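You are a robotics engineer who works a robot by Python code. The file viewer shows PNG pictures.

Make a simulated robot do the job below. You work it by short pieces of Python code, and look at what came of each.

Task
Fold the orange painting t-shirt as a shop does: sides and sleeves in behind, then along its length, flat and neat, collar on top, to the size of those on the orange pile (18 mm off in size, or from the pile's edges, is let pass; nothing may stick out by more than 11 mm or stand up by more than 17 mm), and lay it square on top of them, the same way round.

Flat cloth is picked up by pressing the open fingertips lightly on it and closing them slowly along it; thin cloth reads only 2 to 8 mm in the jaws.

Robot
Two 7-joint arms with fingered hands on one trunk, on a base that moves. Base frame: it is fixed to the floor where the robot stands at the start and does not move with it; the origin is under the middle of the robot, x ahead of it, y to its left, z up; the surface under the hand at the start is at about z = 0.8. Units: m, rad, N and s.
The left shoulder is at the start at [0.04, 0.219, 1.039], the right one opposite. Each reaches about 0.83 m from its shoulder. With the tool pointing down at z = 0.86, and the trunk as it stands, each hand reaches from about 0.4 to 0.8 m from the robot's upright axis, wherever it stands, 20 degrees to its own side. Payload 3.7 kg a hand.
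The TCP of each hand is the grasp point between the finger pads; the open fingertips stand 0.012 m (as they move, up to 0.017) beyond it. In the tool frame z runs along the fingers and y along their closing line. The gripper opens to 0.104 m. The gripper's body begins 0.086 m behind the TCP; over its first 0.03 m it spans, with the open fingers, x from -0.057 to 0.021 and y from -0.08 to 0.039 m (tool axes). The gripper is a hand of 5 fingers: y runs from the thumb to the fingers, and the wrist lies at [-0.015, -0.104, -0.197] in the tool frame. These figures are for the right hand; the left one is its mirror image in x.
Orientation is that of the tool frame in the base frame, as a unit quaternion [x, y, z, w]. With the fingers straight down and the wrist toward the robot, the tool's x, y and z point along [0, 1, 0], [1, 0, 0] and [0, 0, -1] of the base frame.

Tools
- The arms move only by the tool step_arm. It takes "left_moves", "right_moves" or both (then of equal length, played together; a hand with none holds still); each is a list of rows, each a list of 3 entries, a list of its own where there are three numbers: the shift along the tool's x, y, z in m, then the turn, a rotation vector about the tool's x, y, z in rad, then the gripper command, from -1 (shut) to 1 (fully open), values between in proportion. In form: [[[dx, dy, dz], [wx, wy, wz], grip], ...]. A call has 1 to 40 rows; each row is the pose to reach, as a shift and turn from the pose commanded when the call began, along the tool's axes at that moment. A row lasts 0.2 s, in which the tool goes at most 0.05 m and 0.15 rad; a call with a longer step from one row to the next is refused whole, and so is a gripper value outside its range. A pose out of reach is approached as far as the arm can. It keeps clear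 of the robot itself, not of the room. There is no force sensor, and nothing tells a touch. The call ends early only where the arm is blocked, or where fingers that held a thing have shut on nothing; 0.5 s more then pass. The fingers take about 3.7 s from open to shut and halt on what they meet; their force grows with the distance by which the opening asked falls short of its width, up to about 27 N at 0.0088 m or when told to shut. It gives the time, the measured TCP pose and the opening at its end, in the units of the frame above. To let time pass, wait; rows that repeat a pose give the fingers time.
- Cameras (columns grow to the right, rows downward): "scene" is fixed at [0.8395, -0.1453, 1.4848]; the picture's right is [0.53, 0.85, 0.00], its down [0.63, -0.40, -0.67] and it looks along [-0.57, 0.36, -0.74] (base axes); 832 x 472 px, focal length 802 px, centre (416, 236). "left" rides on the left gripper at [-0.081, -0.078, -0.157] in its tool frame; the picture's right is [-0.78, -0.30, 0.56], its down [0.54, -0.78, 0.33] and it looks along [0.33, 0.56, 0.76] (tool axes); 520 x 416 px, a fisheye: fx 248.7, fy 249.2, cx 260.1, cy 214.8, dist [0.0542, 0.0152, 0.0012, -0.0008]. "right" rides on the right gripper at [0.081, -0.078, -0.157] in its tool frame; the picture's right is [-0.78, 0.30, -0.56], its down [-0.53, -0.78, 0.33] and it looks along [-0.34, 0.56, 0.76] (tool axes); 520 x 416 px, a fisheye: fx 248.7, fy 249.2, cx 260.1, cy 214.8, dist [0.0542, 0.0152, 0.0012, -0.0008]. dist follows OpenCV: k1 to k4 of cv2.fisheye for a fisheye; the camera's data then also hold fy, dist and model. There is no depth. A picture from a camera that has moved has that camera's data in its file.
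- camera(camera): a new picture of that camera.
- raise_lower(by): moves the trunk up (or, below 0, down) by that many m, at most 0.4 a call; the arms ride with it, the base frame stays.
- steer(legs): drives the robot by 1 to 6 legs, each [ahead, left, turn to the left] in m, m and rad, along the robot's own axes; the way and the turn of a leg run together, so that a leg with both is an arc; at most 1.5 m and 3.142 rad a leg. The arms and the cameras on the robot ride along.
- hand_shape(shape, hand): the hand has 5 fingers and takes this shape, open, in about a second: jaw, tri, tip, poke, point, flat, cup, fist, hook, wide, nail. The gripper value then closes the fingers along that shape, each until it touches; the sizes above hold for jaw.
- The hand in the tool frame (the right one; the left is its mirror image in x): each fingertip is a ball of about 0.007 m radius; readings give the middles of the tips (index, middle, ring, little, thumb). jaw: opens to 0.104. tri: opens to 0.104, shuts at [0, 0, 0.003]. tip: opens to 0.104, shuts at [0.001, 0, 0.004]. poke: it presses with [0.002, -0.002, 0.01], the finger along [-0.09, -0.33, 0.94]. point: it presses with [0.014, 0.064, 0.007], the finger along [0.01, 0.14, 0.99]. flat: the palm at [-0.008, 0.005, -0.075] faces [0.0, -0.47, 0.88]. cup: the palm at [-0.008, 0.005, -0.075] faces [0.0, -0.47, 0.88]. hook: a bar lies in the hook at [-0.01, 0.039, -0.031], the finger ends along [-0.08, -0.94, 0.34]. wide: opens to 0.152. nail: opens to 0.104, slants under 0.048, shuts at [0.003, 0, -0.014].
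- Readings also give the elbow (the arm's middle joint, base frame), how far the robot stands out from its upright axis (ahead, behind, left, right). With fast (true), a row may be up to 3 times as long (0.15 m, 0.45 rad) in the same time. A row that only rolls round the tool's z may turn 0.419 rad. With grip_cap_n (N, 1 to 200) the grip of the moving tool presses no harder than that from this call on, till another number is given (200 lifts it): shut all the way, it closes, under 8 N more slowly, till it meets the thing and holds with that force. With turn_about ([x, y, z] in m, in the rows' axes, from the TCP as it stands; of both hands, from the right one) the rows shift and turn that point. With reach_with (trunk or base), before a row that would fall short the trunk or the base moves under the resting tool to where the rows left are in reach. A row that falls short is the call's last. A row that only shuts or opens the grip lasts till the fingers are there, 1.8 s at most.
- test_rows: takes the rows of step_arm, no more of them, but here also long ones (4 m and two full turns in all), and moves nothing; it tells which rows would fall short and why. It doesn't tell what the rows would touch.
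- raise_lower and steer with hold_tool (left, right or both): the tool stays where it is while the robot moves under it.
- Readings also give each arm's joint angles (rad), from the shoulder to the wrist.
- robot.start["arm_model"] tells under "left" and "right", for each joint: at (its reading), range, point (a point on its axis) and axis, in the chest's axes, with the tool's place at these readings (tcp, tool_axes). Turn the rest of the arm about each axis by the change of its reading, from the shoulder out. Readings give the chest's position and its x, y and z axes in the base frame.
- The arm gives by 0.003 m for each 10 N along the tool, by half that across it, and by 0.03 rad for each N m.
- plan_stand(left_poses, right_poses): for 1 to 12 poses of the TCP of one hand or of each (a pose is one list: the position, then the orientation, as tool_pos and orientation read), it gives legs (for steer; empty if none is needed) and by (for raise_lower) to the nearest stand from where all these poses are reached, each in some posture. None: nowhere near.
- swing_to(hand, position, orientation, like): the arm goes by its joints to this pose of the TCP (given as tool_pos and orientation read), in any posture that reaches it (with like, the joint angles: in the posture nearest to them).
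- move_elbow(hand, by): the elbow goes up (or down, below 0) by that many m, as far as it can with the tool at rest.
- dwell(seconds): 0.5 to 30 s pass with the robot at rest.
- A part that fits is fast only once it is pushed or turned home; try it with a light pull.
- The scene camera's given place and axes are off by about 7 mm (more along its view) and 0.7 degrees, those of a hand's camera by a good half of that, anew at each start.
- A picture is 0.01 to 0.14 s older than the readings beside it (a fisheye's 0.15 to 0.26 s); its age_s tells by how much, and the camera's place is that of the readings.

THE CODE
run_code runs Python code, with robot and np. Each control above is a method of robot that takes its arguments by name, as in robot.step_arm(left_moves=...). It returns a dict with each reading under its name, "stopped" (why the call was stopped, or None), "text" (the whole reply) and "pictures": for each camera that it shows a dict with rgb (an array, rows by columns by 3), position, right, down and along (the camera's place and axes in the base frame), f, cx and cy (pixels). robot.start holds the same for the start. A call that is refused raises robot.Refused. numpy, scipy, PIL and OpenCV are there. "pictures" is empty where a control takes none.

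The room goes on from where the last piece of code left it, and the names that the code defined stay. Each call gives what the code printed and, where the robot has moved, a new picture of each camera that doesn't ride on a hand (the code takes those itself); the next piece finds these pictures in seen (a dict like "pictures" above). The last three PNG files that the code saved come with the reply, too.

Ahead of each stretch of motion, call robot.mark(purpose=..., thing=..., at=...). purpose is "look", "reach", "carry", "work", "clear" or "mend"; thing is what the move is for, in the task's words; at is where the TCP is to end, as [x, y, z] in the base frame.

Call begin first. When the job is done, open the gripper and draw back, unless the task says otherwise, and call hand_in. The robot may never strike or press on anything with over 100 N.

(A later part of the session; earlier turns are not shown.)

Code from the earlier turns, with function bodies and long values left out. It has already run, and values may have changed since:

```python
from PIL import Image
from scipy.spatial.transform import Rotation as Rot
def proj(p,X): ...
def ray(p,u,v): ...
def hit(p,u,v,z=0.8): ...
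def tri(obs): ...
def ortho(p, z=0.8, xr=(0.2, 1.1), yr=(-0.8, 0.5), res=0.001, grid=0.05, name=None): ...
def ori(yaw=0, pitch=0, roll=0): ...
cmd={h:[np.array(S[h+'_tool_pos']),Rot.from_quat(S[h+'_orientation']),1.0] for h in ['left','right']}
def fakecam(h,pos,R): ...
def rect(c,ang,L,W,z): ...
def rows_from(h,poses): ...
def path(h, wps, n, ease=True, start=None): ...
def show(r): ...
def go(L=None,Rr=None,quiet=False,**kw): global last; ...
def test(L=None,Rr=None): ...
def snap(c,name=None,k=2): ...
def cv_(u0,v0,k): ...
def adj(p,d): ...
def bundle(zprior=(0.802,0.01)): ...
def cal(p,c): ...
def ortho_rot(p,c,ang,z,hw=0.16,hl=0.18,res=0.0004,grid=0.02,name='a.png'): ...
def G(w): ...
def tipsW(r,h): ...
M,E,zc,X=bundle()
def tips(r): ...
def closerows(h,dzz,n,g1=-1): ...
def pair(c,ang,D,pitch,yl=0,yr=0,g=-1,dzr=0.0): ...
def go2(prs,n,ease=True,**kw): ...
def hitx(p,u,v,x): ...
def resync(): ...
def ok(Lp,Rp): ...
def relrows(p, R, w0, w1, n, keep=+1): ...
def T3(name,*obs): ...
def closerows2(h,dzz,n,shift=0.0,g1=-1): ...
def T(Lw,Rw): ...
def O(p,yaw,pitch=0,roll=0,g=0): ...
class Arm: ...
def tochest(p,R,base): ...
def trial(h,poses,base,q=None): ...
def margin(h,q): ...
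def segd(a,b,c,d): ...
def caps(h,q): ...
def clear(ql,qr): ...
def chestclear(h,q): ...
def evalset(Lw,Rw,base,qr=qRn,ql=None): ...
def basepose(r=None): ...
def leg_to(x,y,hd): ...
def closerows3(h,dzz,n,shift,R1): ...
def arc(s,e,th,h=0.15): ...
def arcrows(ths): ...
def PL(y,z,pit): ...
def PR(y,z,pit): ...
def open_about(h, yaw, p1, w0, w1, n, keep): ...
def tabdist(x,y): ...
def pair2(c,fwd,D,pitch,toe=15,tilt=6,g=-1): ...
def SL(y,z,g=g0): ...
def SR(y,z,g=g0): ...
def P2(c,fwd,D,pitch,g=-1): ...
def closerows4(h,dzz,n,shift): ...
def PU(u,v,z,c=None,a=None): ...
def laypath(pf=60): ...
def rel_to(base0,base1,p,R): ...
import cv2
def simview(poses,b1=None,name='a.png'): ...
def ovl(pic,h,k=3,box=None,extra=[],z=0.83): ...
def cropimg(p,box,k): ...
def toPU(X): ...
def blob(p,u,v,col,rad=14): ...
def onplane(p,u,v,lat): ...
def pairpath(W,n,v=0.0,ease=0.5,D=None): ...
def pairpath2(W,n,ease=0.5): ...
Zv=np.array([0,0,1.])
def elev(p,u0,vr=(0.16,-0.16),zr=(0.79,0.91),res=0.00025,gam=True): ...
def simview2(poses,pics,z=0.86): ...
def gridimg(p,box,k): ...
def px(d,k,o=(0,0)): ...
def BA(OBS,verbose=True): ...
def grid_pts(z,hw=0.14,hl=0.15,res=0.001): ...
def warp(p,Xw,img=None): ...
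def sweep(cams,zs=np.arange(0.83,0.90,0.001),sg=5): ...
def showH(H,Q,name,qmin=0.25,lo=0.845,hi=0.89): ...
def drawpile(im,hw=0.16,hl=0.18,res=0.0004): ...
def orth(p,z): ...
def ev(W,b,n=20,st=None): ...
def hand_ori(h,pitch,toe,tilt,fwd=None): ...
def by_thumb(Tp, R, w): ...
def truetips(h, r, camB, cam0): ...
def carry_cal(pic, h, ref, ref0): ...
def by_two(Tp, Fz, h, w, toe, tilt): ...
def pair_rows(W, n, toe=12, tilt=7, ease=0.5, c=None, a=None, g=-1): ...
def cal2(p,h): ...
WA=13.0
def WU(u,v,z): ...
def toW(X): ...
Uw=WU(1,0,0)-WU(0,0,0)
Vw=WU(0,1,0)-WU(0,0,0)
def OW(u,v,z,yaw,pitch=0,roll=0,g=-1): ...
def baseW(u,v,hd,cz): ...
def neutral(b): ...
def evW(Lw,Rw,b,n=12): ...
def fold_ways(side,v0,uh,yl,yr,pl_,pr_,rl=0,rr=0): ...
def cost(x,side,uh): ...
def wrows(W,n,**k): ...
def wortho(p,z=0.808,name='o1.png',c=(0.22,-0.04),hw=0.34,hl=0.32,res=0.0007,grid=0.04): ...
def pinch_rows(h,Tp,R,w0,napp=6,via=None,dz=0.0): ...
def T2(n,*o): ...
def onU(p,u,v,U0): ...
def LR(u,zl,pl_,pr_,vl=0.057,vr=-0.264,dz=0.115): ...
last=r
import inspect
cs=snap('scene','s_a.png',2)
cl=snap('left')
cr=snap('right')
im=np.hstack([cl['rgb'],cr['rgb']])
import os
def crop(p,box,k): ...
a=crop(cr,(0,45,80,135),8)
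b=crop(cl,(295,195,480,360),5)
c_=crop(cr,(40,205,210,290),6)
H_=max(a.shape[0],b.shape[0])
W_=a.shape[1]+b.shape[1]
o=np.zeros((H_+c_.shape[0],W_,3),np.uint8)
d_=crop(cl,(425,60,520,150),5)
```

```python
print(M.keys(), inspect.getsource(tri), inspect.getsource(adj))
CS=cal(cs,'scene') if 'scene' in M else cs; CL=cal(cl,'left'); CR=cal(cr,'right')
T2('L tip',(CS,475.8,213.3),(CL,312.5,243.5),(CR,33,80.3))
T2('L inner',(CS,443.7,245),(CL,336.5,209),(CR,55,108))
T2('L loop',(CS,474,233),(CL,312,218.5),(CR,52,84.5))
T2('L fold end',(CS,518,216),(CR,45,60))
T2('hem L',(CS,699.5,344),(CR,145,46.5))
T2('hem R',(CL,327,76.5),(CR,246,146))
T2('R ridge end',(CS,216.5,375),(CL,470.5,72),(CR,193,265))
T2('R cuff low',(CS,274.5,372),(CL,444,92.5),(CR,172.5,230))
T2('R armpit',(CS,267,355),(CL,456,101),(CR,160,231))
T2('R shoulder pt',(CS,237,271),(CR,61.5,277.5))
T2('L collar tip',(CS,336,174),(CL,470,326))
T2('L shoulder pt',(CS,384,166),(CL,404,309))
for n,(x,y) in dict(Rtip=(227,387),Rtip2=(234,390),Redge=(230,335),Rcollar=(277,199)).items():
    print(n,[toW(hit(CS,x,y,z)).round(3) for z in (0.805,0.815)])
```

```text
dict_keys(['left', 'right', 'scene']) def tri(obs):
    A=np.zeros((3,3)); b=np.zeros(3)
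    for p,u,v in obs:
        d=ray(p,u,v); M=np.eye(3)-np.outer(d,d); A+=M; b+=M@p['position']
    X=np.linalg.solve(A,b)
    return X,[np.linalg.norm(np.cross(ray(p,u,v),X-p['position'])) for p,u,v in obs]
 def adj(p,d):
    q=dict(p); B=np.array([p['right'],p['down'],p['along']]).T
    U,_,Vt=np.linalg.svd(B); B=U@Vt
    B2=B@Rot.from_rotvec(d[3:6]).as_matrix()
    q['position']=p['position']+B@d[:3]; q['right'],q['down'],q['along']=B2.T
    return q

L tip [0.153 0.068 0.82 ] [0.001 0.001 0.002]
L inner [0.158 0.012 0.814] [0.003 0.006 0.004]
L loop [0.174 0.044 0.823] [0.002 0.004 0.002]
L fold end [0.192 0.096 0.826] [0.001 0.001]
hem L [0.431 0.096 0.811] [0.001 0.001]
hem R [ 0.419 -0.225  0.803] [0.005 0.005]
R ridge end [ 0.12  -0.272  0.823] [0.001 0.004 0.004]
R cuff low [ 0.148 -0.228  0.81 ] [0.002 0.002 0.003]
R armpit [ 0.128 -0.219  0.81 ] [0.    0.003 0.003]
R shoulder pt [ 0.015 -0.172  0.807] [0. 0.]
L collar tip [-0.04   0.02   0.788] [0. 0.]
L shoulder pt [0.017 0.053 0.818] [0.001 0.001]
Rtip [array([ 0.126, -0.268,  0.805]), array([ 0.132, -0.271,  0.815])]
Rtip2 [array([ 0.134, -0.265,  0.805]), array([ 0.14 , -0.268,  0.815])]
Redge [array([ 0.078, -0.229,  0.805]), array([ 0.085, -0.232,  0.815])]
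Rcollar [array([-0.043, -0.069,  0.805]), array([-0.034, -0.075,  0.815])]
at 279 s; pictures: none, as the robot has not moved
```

```python
print({k:[j['range'] for j in v['joints']] if 'joints' in v else v.keys() for k,v in robot.start['arm_model'].items()} if isinstance(robot.start['arm_model']['left'],dict) else robot.start['arm_model']['left'])
for yl,pl,rl in [(-75,0,0),(-70,5,0),(-60,5,0),(-75,8,0)]:
    RL=ori(WA+yl,pl,rl); Tp=WU(0.118,0.078,0.819)
    Lp=pinch_rows('left',Tp,RL,0.026,napp=10,via=None)
    Lp+=path('left',[OW(0.11,0.09,0.87,yl+5,pl),OW(0.075,0.16,0.87,-45,10),OW(0.055,0.198,0.822,-30,10)],12,start=Lp[-1])
    t=robot.test_rows(left_moves=rows_from('left',Lp)); print(yl,pl,t['text'][:300])
```

```text
{'left': dict_keys(['at', 'range', 'point', 'axis', 'slides', 'tcp', 'tool_axes']), 'right': dict_keys(['at', 'range', 'point', 'axis', 'slides', 'tcp', 'tool_axes'])}
-75 0 every row is in reach
left fingertips at the last pose, as now bent (base frame): [[0.25, 0.347, 0.824], [0.255, 0.363, 0.824], [0.259, 0.38, 0.828], [0.263, 0.394, 0.84], [0.181, 0.374, 0.812]]
-70 5 every row is in reach
left fingertips at the last pose, as now bent (base frame): [[0.25, 0.347, 0.824], [0.255, 0.363, 0.824], [0.259, 0.38, 0.828], [0.263, 0.394, 0.84], [0.181, 0.374, 0.812]]
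-60 5 every row is in reach
left fingertips at the last pose, as now bent (base frame): [[0.25, 0.347, 0.824], [0.255, 0.363, 0.824], [0.259, 0.38, 0.828], [0.263, 0.394, 0.84], [0.181, 0.374, 0.812]]
-75 8 every row is in reach
left fingertips at the last pose, as now bent (base frame): [[0.25, 0.347, 0.824], [0.255, 0.363, 0.824], [0.259, 0.38, 0.828], [0.263, 0.394, 0.84], [0.181, 0.374, 0.812]]
at 279 s; pictures: scene
```

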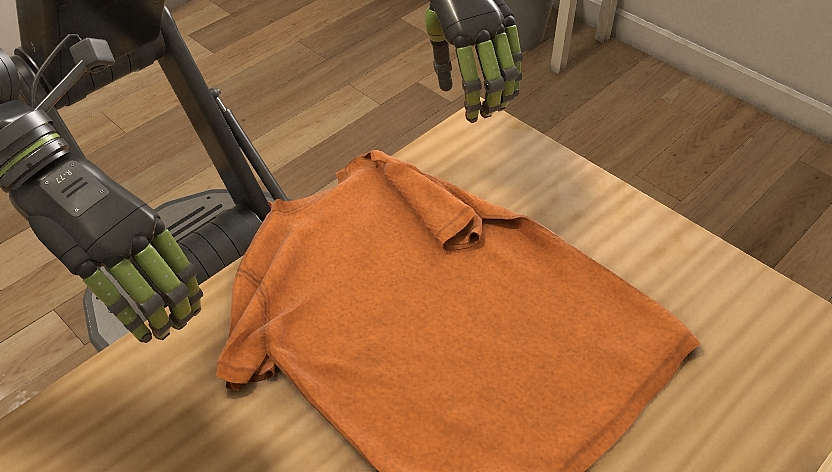

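```python
RL=ori(WA-75,0,0); TpL=WU(0.118,0.078,0.819)
RR=ori(WA+40,28,0); TpR=WU(0.066,-0.214,0.811)
aL=by_thumb(TpL+Zv*0.028,RL,0.026); aR=by_thumb(TpR+Zv*0.032+(-Uw*0.008-Vw*0.008),RR,0.06)
Lp=path('left',[aL],9); Rp=path('right',[aR],9)
if ok(Lp,Rp):
    robot.mark(purpose='mend',thing='sleeves of the orange t-shirt',at=[float(x) for x in aL[0]])
    go(Lp,Rp)
    cs=snap('scene'); cl=snap('left'); cr=snap('right')
    print([toW(x).round(3) for x in tipsW(last,'left')]); print([toW(x).round(3) for x in tipsW(last,'right')])
    Image.fromarray(cl['rgb']).resize((1300,1040),Image.LANCZOS).save('hl_c.png')
    Image.fromarray(cr['rgb']).resize((1300,1040),Image.LANCZOS).save('hr_c.png')
```

```text
left [0.3143 0.2434 0.8491] err [ 0.001   0.0005 -0.0004] [-0.    -0.    -0.002] w 0.0238 elbow [0.0132, 0.4479, 1.1281]
right [ 0.3322 -0.0198  0.8627] err [ 0.0003 -0.0005 -0.0001] [ 0.003  0.005 -0.001] w 0.0607 elbow [0.0569, -0.3782, 1.114]
t 281.5 stopped None chest [-0.2239, 0.0529, 1.2179]
[array([0.123, 0.04 , 0.845]), array([0.141, 0.043, 0.846]), array([0.157, 0.046, 0.849]), array([0.171, 0.047, 0.861]), array([0.121, 0.071, 0.848])]
[array([ 0.105, -0.175,  0.877]), array([ 0.116, -0.189,  0.877]), array([ 0.126, -0.203,  0.88 ]), array([ 0.132, -0.216,  0.891]), array([ 0.058, -0.222,  0.842])]
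at 281 s; pictures: scene, hl_c.png, hr_c.png
```

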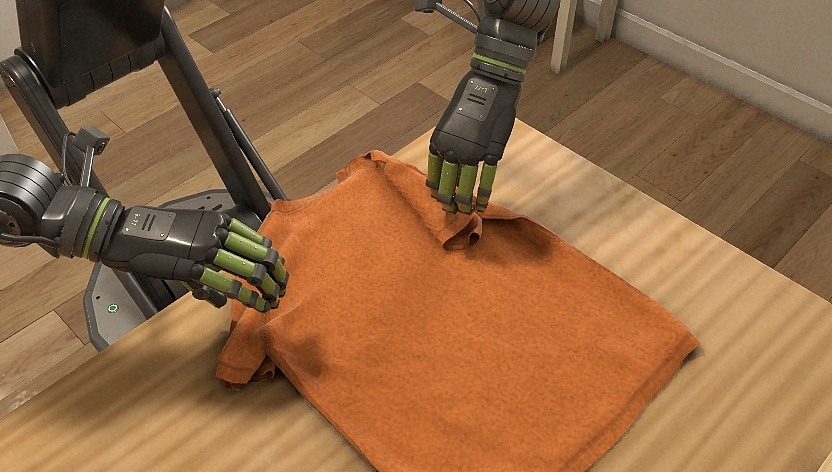

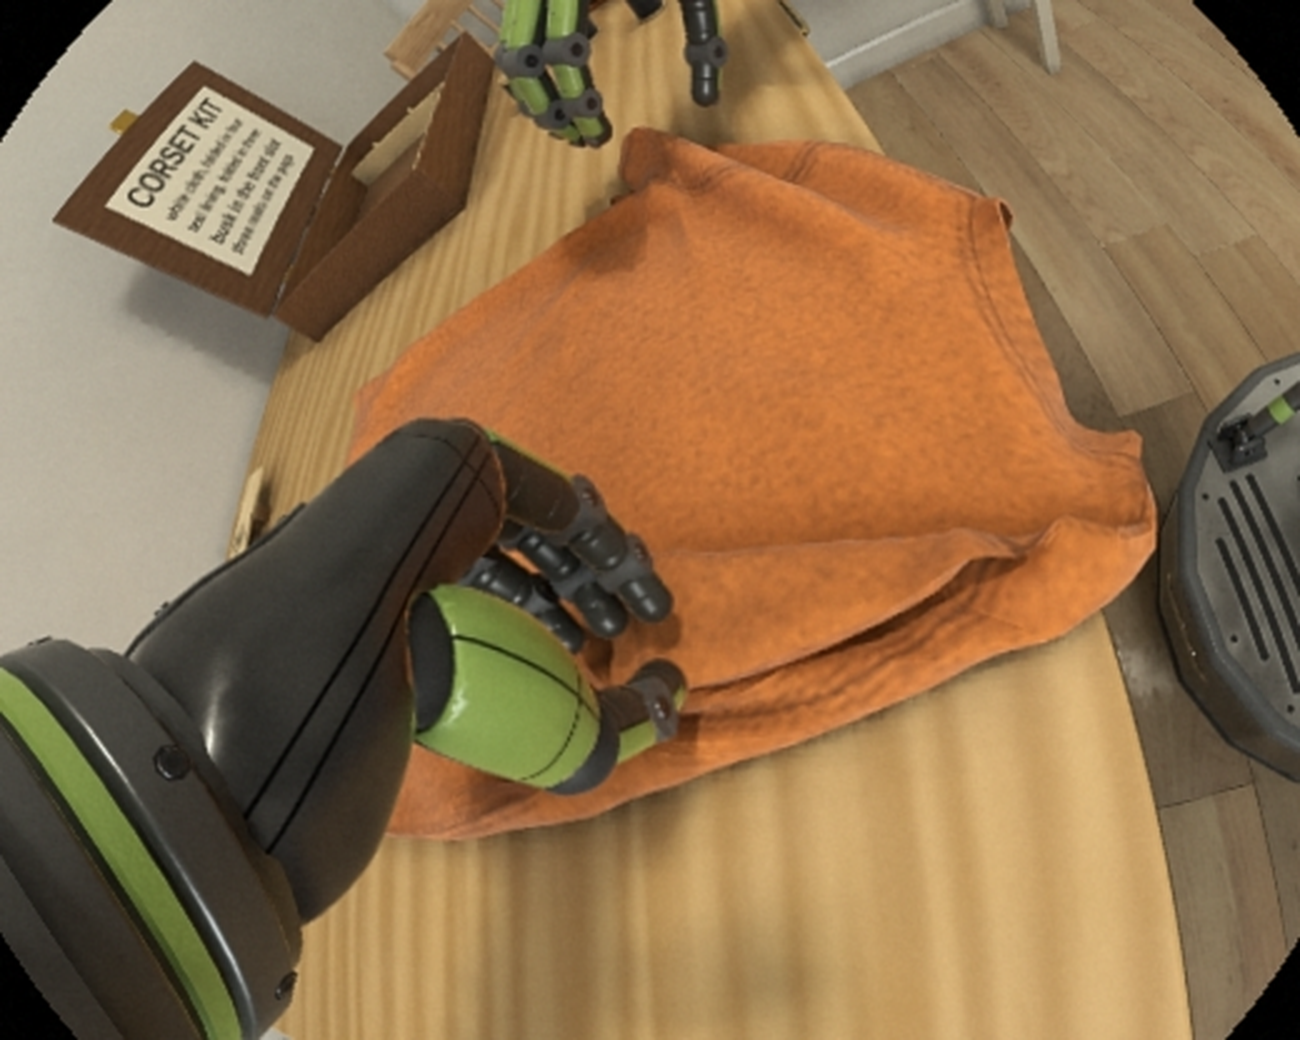

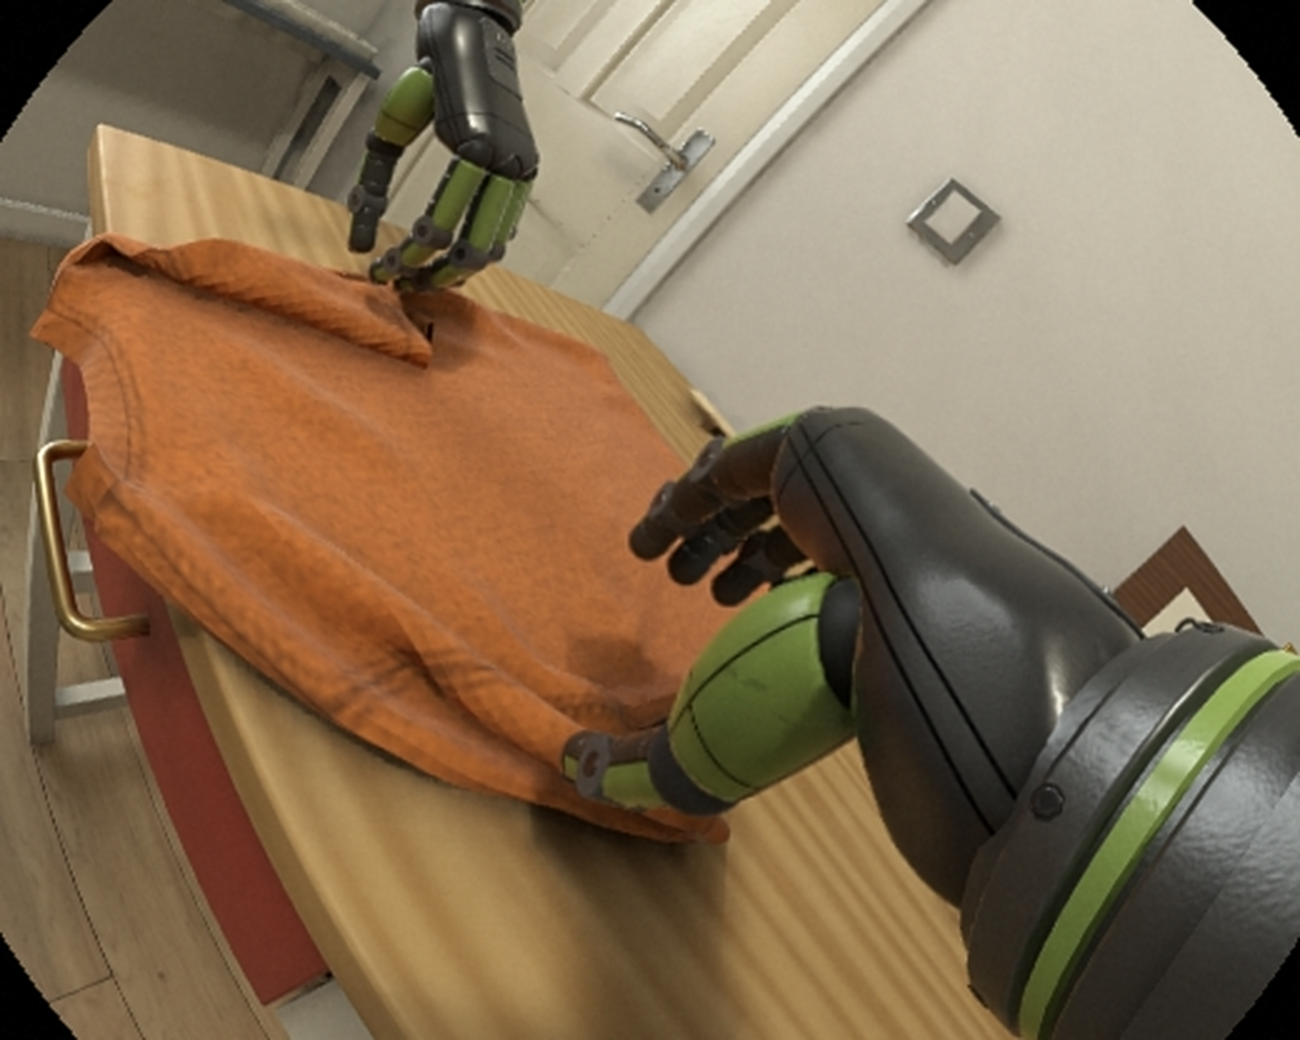

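```python
def marks(p,pts,box,k=4,name=None):
    a=crop(p,box,k).copy()
    for i,X in enumerate(pts):
        q=np.array(proj(p,np.array(X))).ravel()[:2]
        x,y=int((q[0]+0.5-box[0])*k),int((q[1]+0.5-box[1])*k)
        cv2.circle(a,(x,y),5,(0,255,255),2); cv2.putText(a,str(i),(x+6,y-6),0,0.6,(255,255,255),2)
    if name: Image.fromarray(a).save(name)
    return a
CL1=cal(cl,'left'); CR1=cal(cr,'right')
ptsL=[WU(0.118,0.078,0.815),WU(0.12,0.047,0.82),WU(0.138,0.05,0.82),WU(0.153,0.068,0.82),WU(0.08,0.062,0.822)]
ptsR=[WU(0.066,-0.214,0.807),WU(0.078,-0.229,0.805),WU(0.015,-0.172,0.807),WU(0.128,-0.268,0.805),WU(0.12,-0.272,0.823),WU(0.09,-0.232,0.807)]
a=marks(CL1,ptsL,(200,190,400,340),4); b=marks(CR1,ptsR,(110,220,310,370),4)
c_=marks(CS,ptsL,(380,150,580,300),4); d_=marks(CS,ptsR,(170,255,370,405),4)
Image.fromarray(np.vstack([np.hstack([a,b]),np.hstack([c_,d_])])).save('m1.png')
```

```text
at 281 s; pictures: m1.png
```

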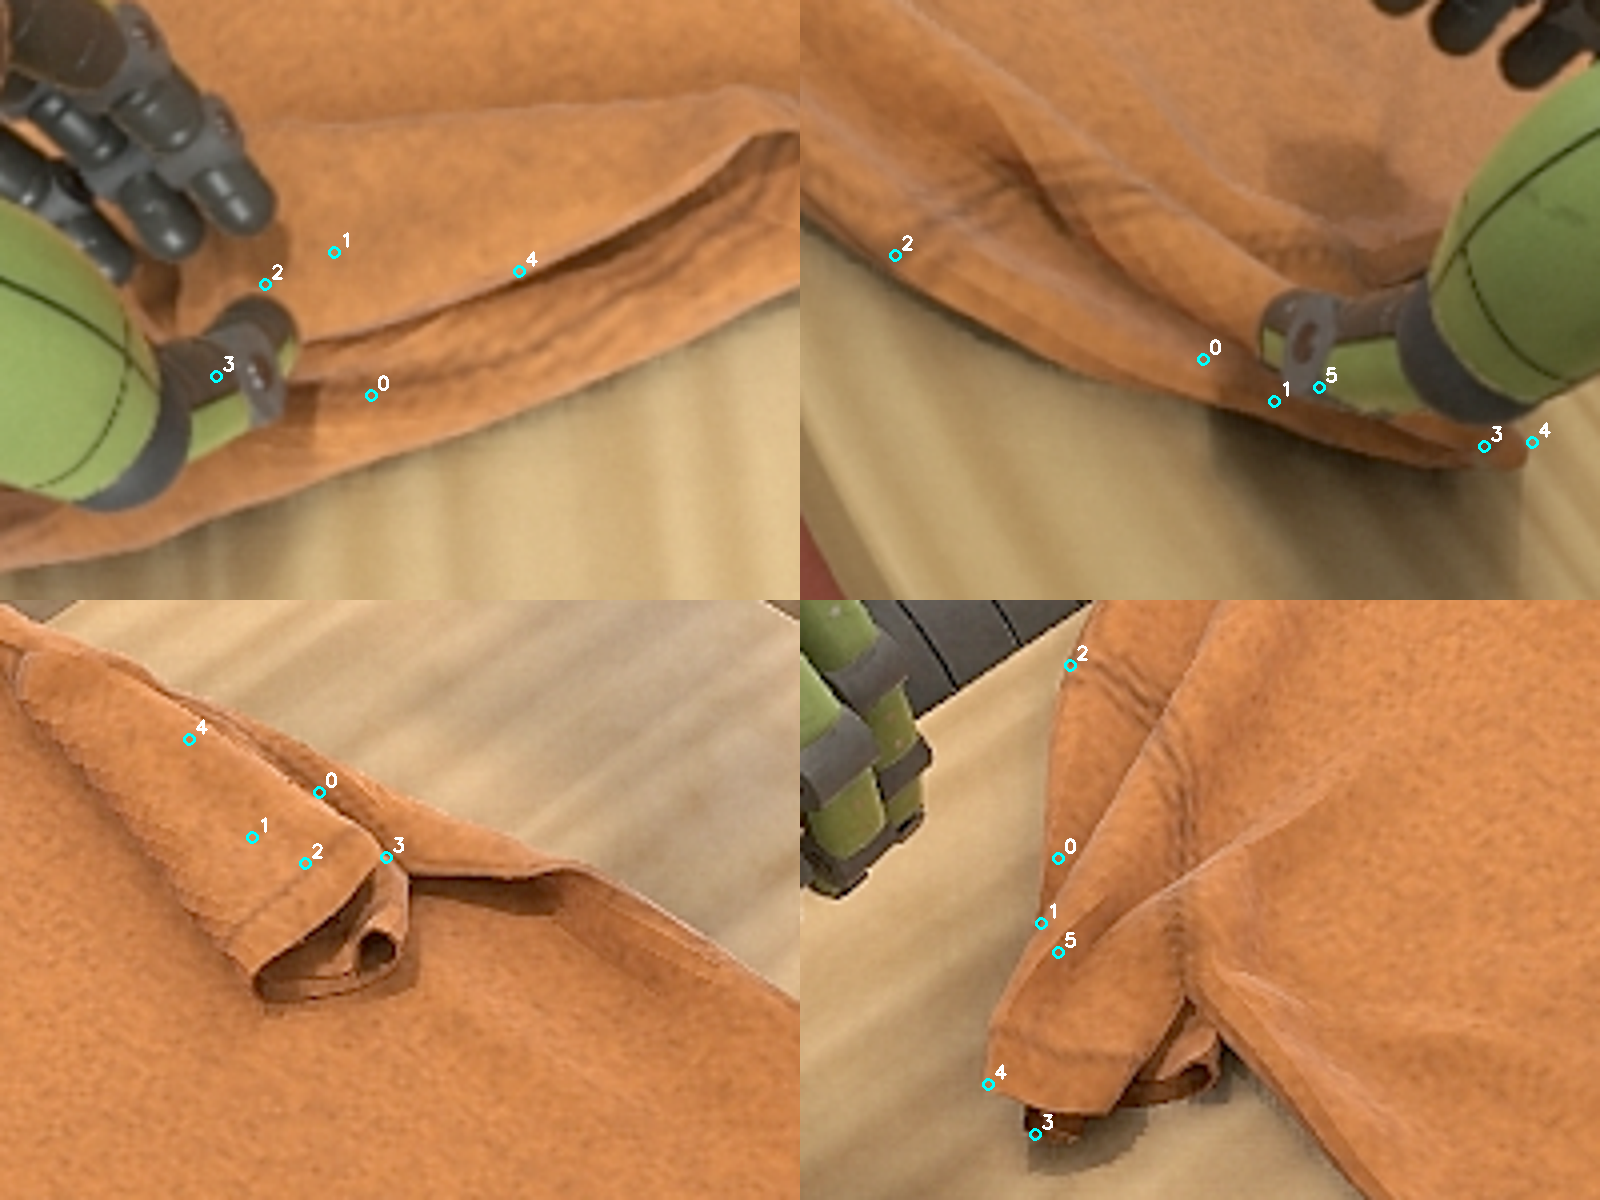

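```python
r=robot.camera(camera='left'); print([k for k in r.keys()]); 
print(last['left_fingertips'], r.get('left_fingertips'), r.get('left_width'))
t=robot.test_rows(left_moves=[[[0,0,0],[0,0,0],cmd['left'][2]]]); print([toW(x).round(4) for x in np.array(t['left fingertips at the last pose, as now bent (base frame)'])])
```

```text
['stopped', 'text', 'taken', 'pictures']
[[-0.0064, 0.017, 0.0036], [0.0114, 0.0196, 0.0035], [0.028, 0.0206, -0.0002], [0.0421, 0.0229, -0.0118], [0.0, -0.0127, 0.0015]] None None
[array([0.1229, 0.04  , 0.846 ]), array([0.1396, 0.0412, 0.846 ]), array([0.156 , 0.0457, 0.849 ]), array([0.1718, 0.0472, 0.861 ]), array([0.1207, 0.0703, 0.847 ])]
at 281 s; pictures: scene
```

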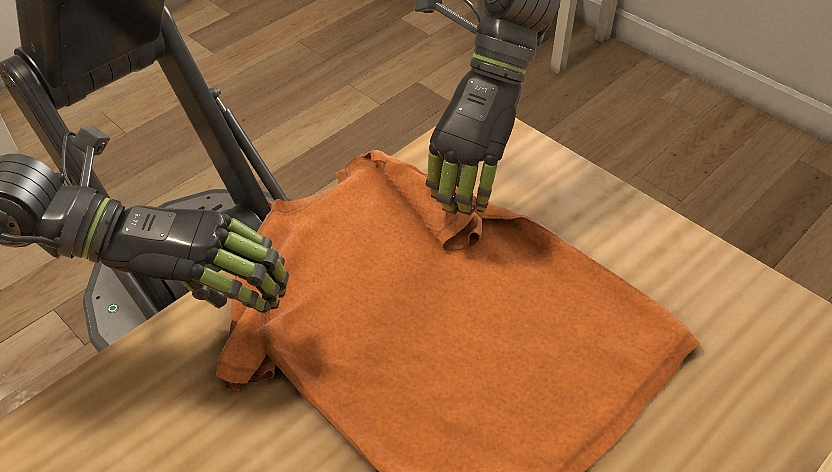

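```python
cl2=snap('left'); CL2=cal(cl2,'left'); cr2=snap('right'); CR2=cal(cr2,'right')
tp=list(tipsW(last,'left'))+[np.array(last['left_tool_pos'])+Rot.from_quat(last['left_orientation']).apply([0,-0.0205,0.0025])]
a=marks(CL2,tp,(200,190,330,340),5); b=marks(CR2,tp,(110,40,240,190),5)
Image.fromarray(np.hstack([a,b])).save('m2.png')
```

```text
at 281 s; pictures: m2.png
```

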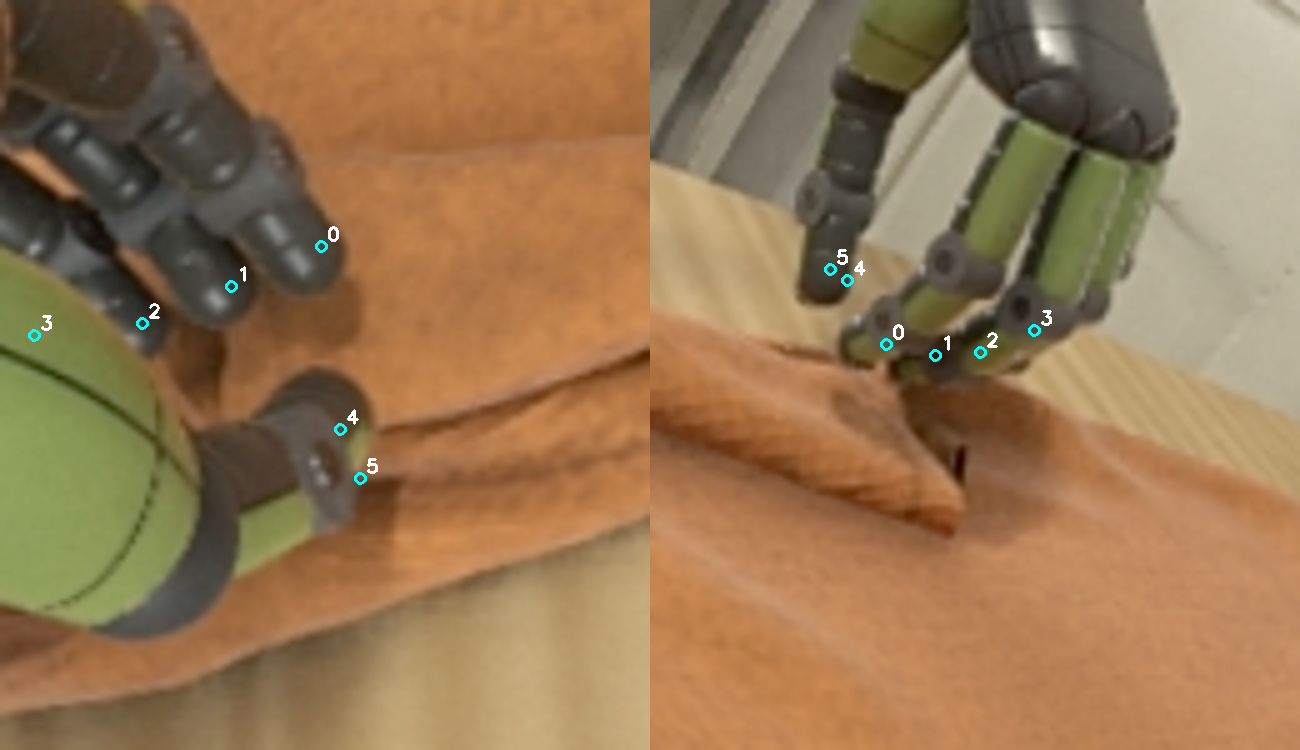

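```python
TpL=WU(0.118,0.081,0.8195); TpR=WU(0.072,-0.222,0.811)
Lp=path('left',[by_thumb(TpL+Zv*0.012,RL,0.034),by_thumb(TpL,RL,0.034)],4)
for w in np.linspace(0.034,0.002,7)[1:]: Lp.append(by_thumb(TpL-Vw*0.004*(1-w/0.034),RL,w))
Lp.append((Lp[-1][0],RL,-1))
Rp=path('right',[by_thumb(TpR+Zv*0.012-Uw*0.008-Vw*0.008,RR,0.06),by_thumb(TpR,RR,0.06)],len(Lp))
if ok(Lp,Rp):
    go(Lp,Rp)
    print([toW(x).round(3) for x in tipsW(last,'left')]); print([toW(x).round(3) for x in tipsW(last,'right')])
    cs=snap('scene'); cl=snap('left'); cr=snap('right')
    Image.fromarray(np.hstack([crop(cl,(150,150,480,380),3),crop(cr,(0,40,330,370),3)[:690]])).save('h1.png')
    Image.fromarray(crop(cr,(100,200,330,380),4)).save('h2.png')
```

```text
left [0.3086 0.2531 0.8217] err [ 0.0008  0.0004 -0.0003] [-0.002 -0.    -0.004] w 0.0109 elbow [0.008, 0.447, 1.115]
right [ 0.3454 -0.0168  0.8307] err [-0.0002 -0.0006 -0.0001] [ 0.002  0.004 -0.001] w 0.0607 elbow [0.0759, -0.36, 1.1112]
t 284.2 stopped None chest [-0.2235, 0.0529, 1.2184]
[array([0.118, 0.054, 0.817]), array([0.135, 0.062, 0.819]), array([0.15 , 0.069, 0.821]), array([0.166, 0.071, 0.834]), array([0.119, 0.07 , 0.824])]
[array([ 0.119, -0.175,  0.845]), array([ 0.13 , -0.189,  0.845]), array([ 0.139, -0.203,  0.848]), array([ 0.146, -0.216,  0.859]), array([ 0.072, -0.222,  0.81 ])]
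at 284 s; pictures: scene, h1.png, h2.png
```

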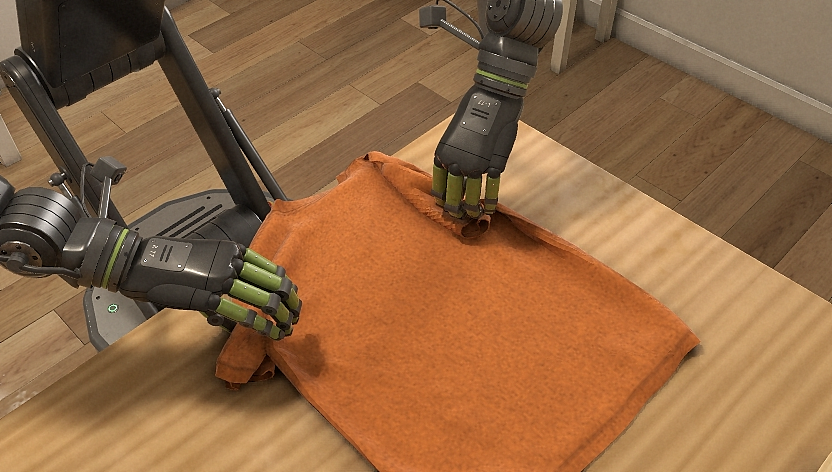

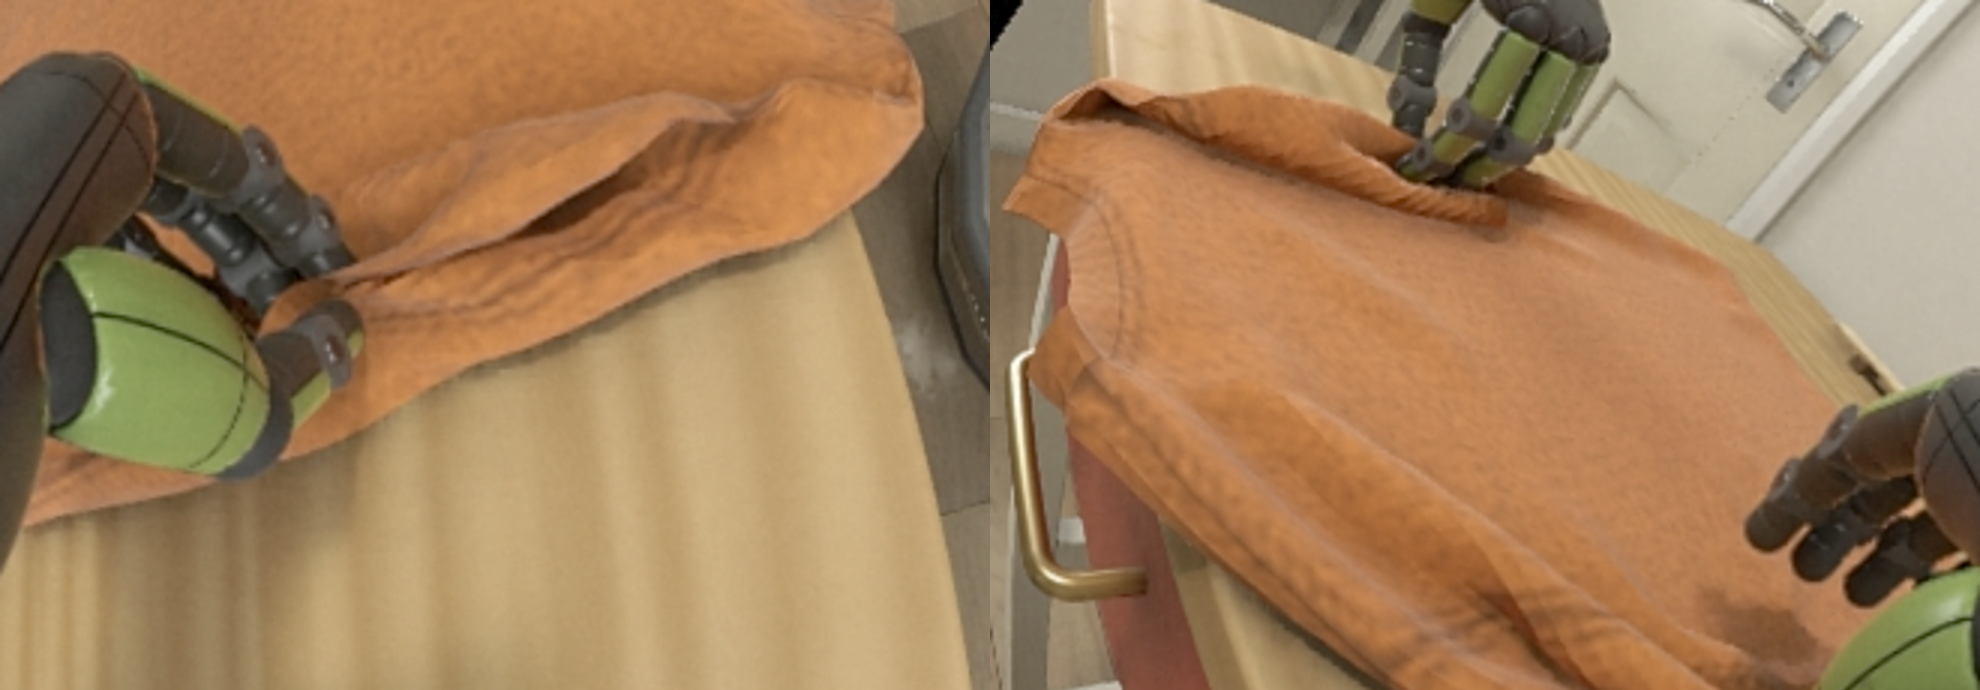

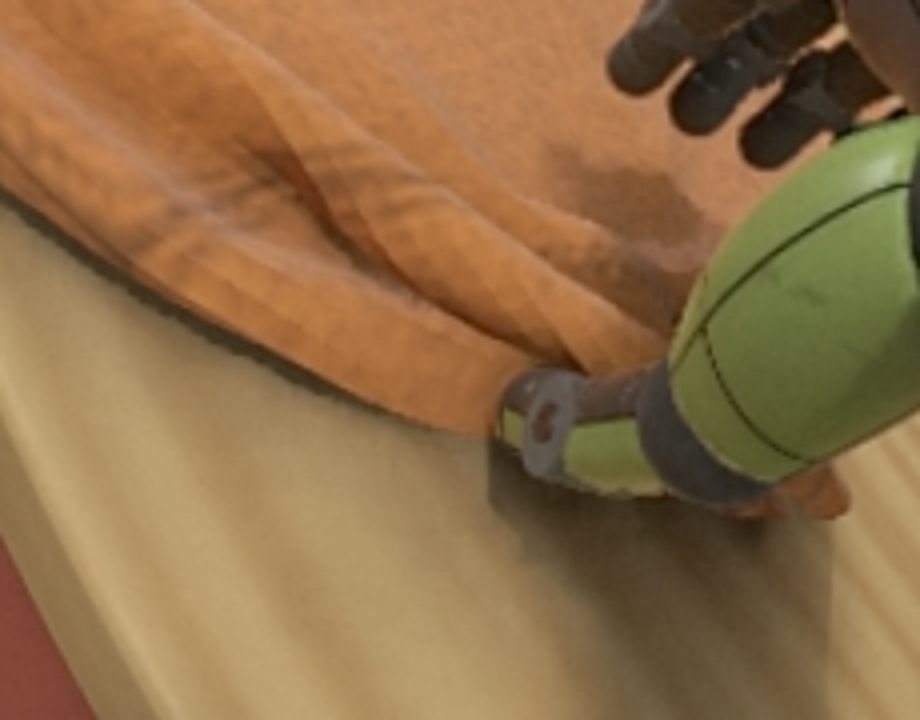

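```python
Lp=path('left',[OW(0.116,0.078,0.858,-72,0),OW(0.098,0.125,0.878,-58,4)],10)
RR2=ori(WA+28,28,0)
Rp=path('right',[by_thumb(WU(0.046,-0.252,0.811),ori(WA+34,28,0),0.06),by_thumb(WU(0.022,-0.272,0.811),RR2,0.06)],10)
if ok(Lp,Rp):
    robot.mark(purpose='mend',thing='sleeves of the orange t-shirt',at=[float(x) for x in Lp[-1][0]])
    go(Lp,Rp)
    cs=snap('scene'); cl=snap('left'); cr=snap('right')
    Image.fromarray(np.hstack([crop(cl,(0,0,520,416),2),crop(cr,(0,0,520,416),2)])).save('h3.png')
    Image.fromarray(crop(cs,(130,80,630,430),3)).save('s3.png')
```

```text
left [0.2739 0.3025 0.8775] err [ 0.0003  0.0003 -0.0005] [ 0.004  0.001 -0.003] w 0.002 elbow [-0.0491, 0.524, 1.1601]
right [ 0.3123 -0.0806  0.8309] err [-0.0007  0.0001  0.0001] [ 0.001  0.002 -0.005] w 0.0607 elbow [-0.0361, -0.393, 1.0402]
t 287.3 stopped None chest [-0.2247, 0.0532, 1.2179]
at 287 s; pictures: scene, s3.png
```

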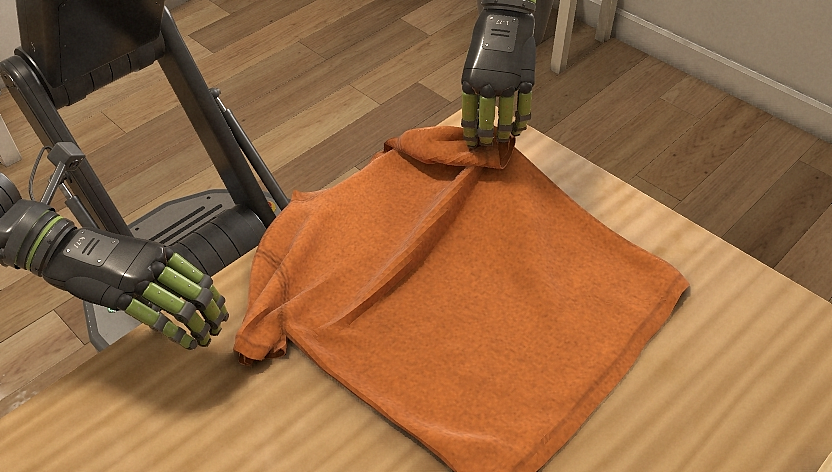

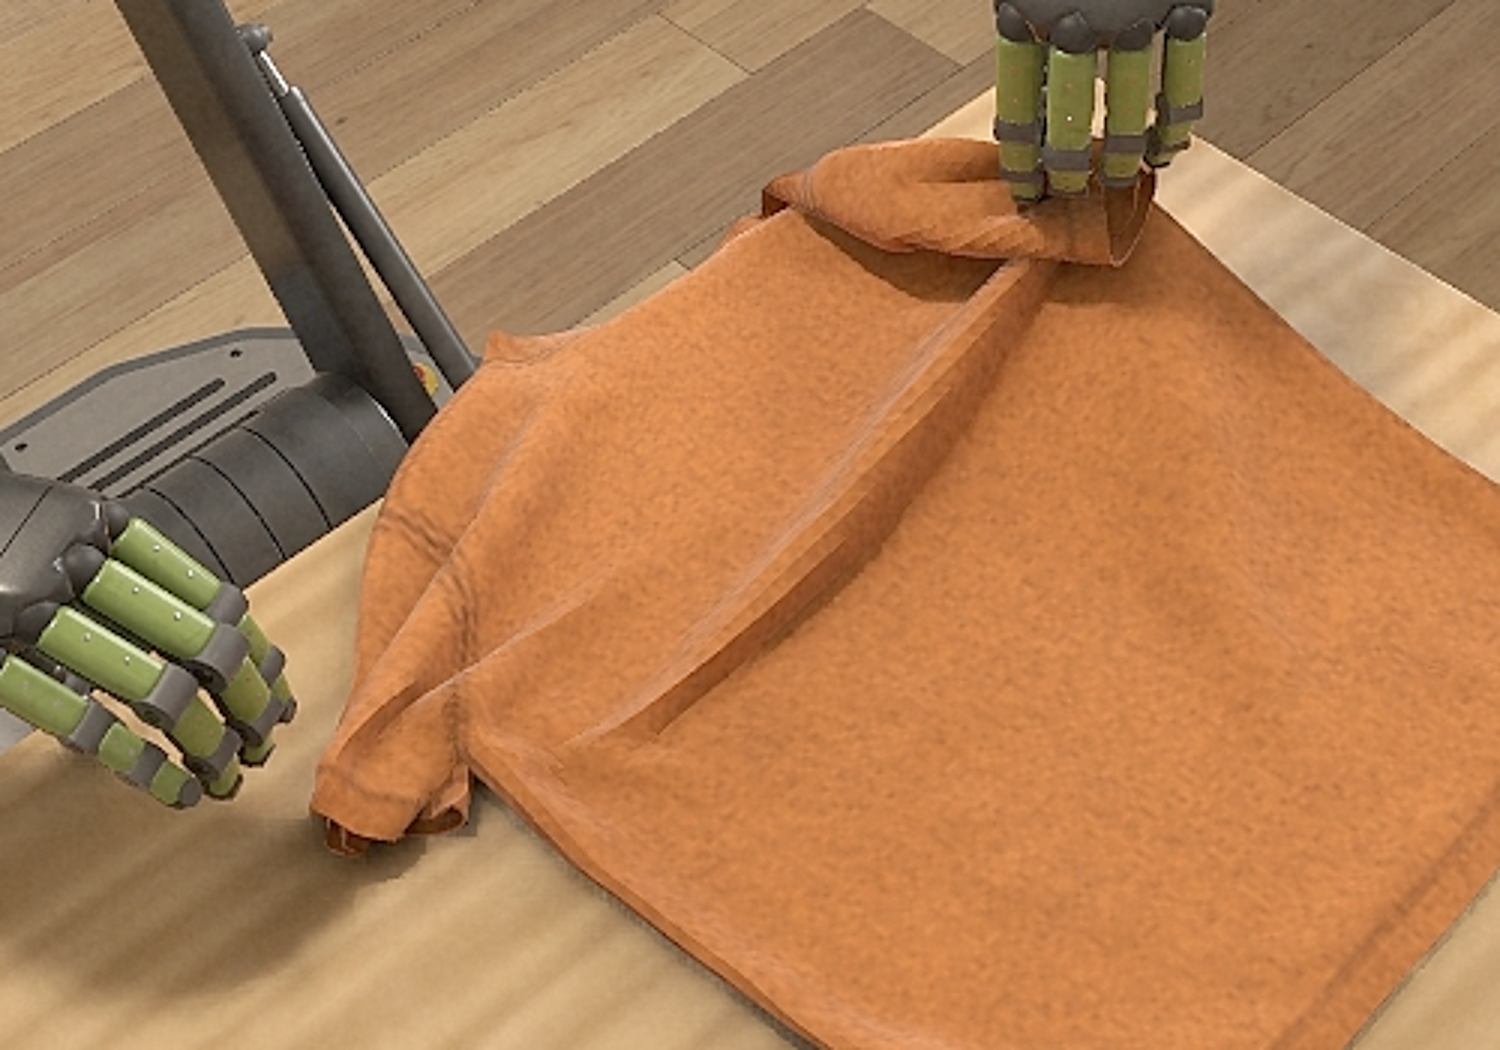

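```python
Image.fromarray(crop(cl,(0,0,520,416),3)).save('h4.png')
Image.fromarray(crop(cr,(0,0,520,416),3)).save('h5.png')
CS=cal(cs,'scene'); wortho(CS,name='o4.png');
print([toW(x).round(3) for x in tipsW(last,'left')]); print([toW(x).round(3) for x in tipsW(last,'right')])
```

```text
[array([0.101, 0.11 , 0.874]), array([0.11 , 0.126, 0.875]), array([0.123, 0.137, 0.877]), array([0.137, 0.144, 0.89 ]), array([0.096, 0.123, 0.879])]
[array([ 0.077, -0.235,  0.845]), array([ 0.085, -0.251,  0.845]), array([ 0.091, -0.266,  0.849]), array([ 0.095, -0.281,  0.859]), array([ 0.021, -0.272,  0.81 ])]
at 287 s; pictures: h4.png, h5.png, o4.png
```

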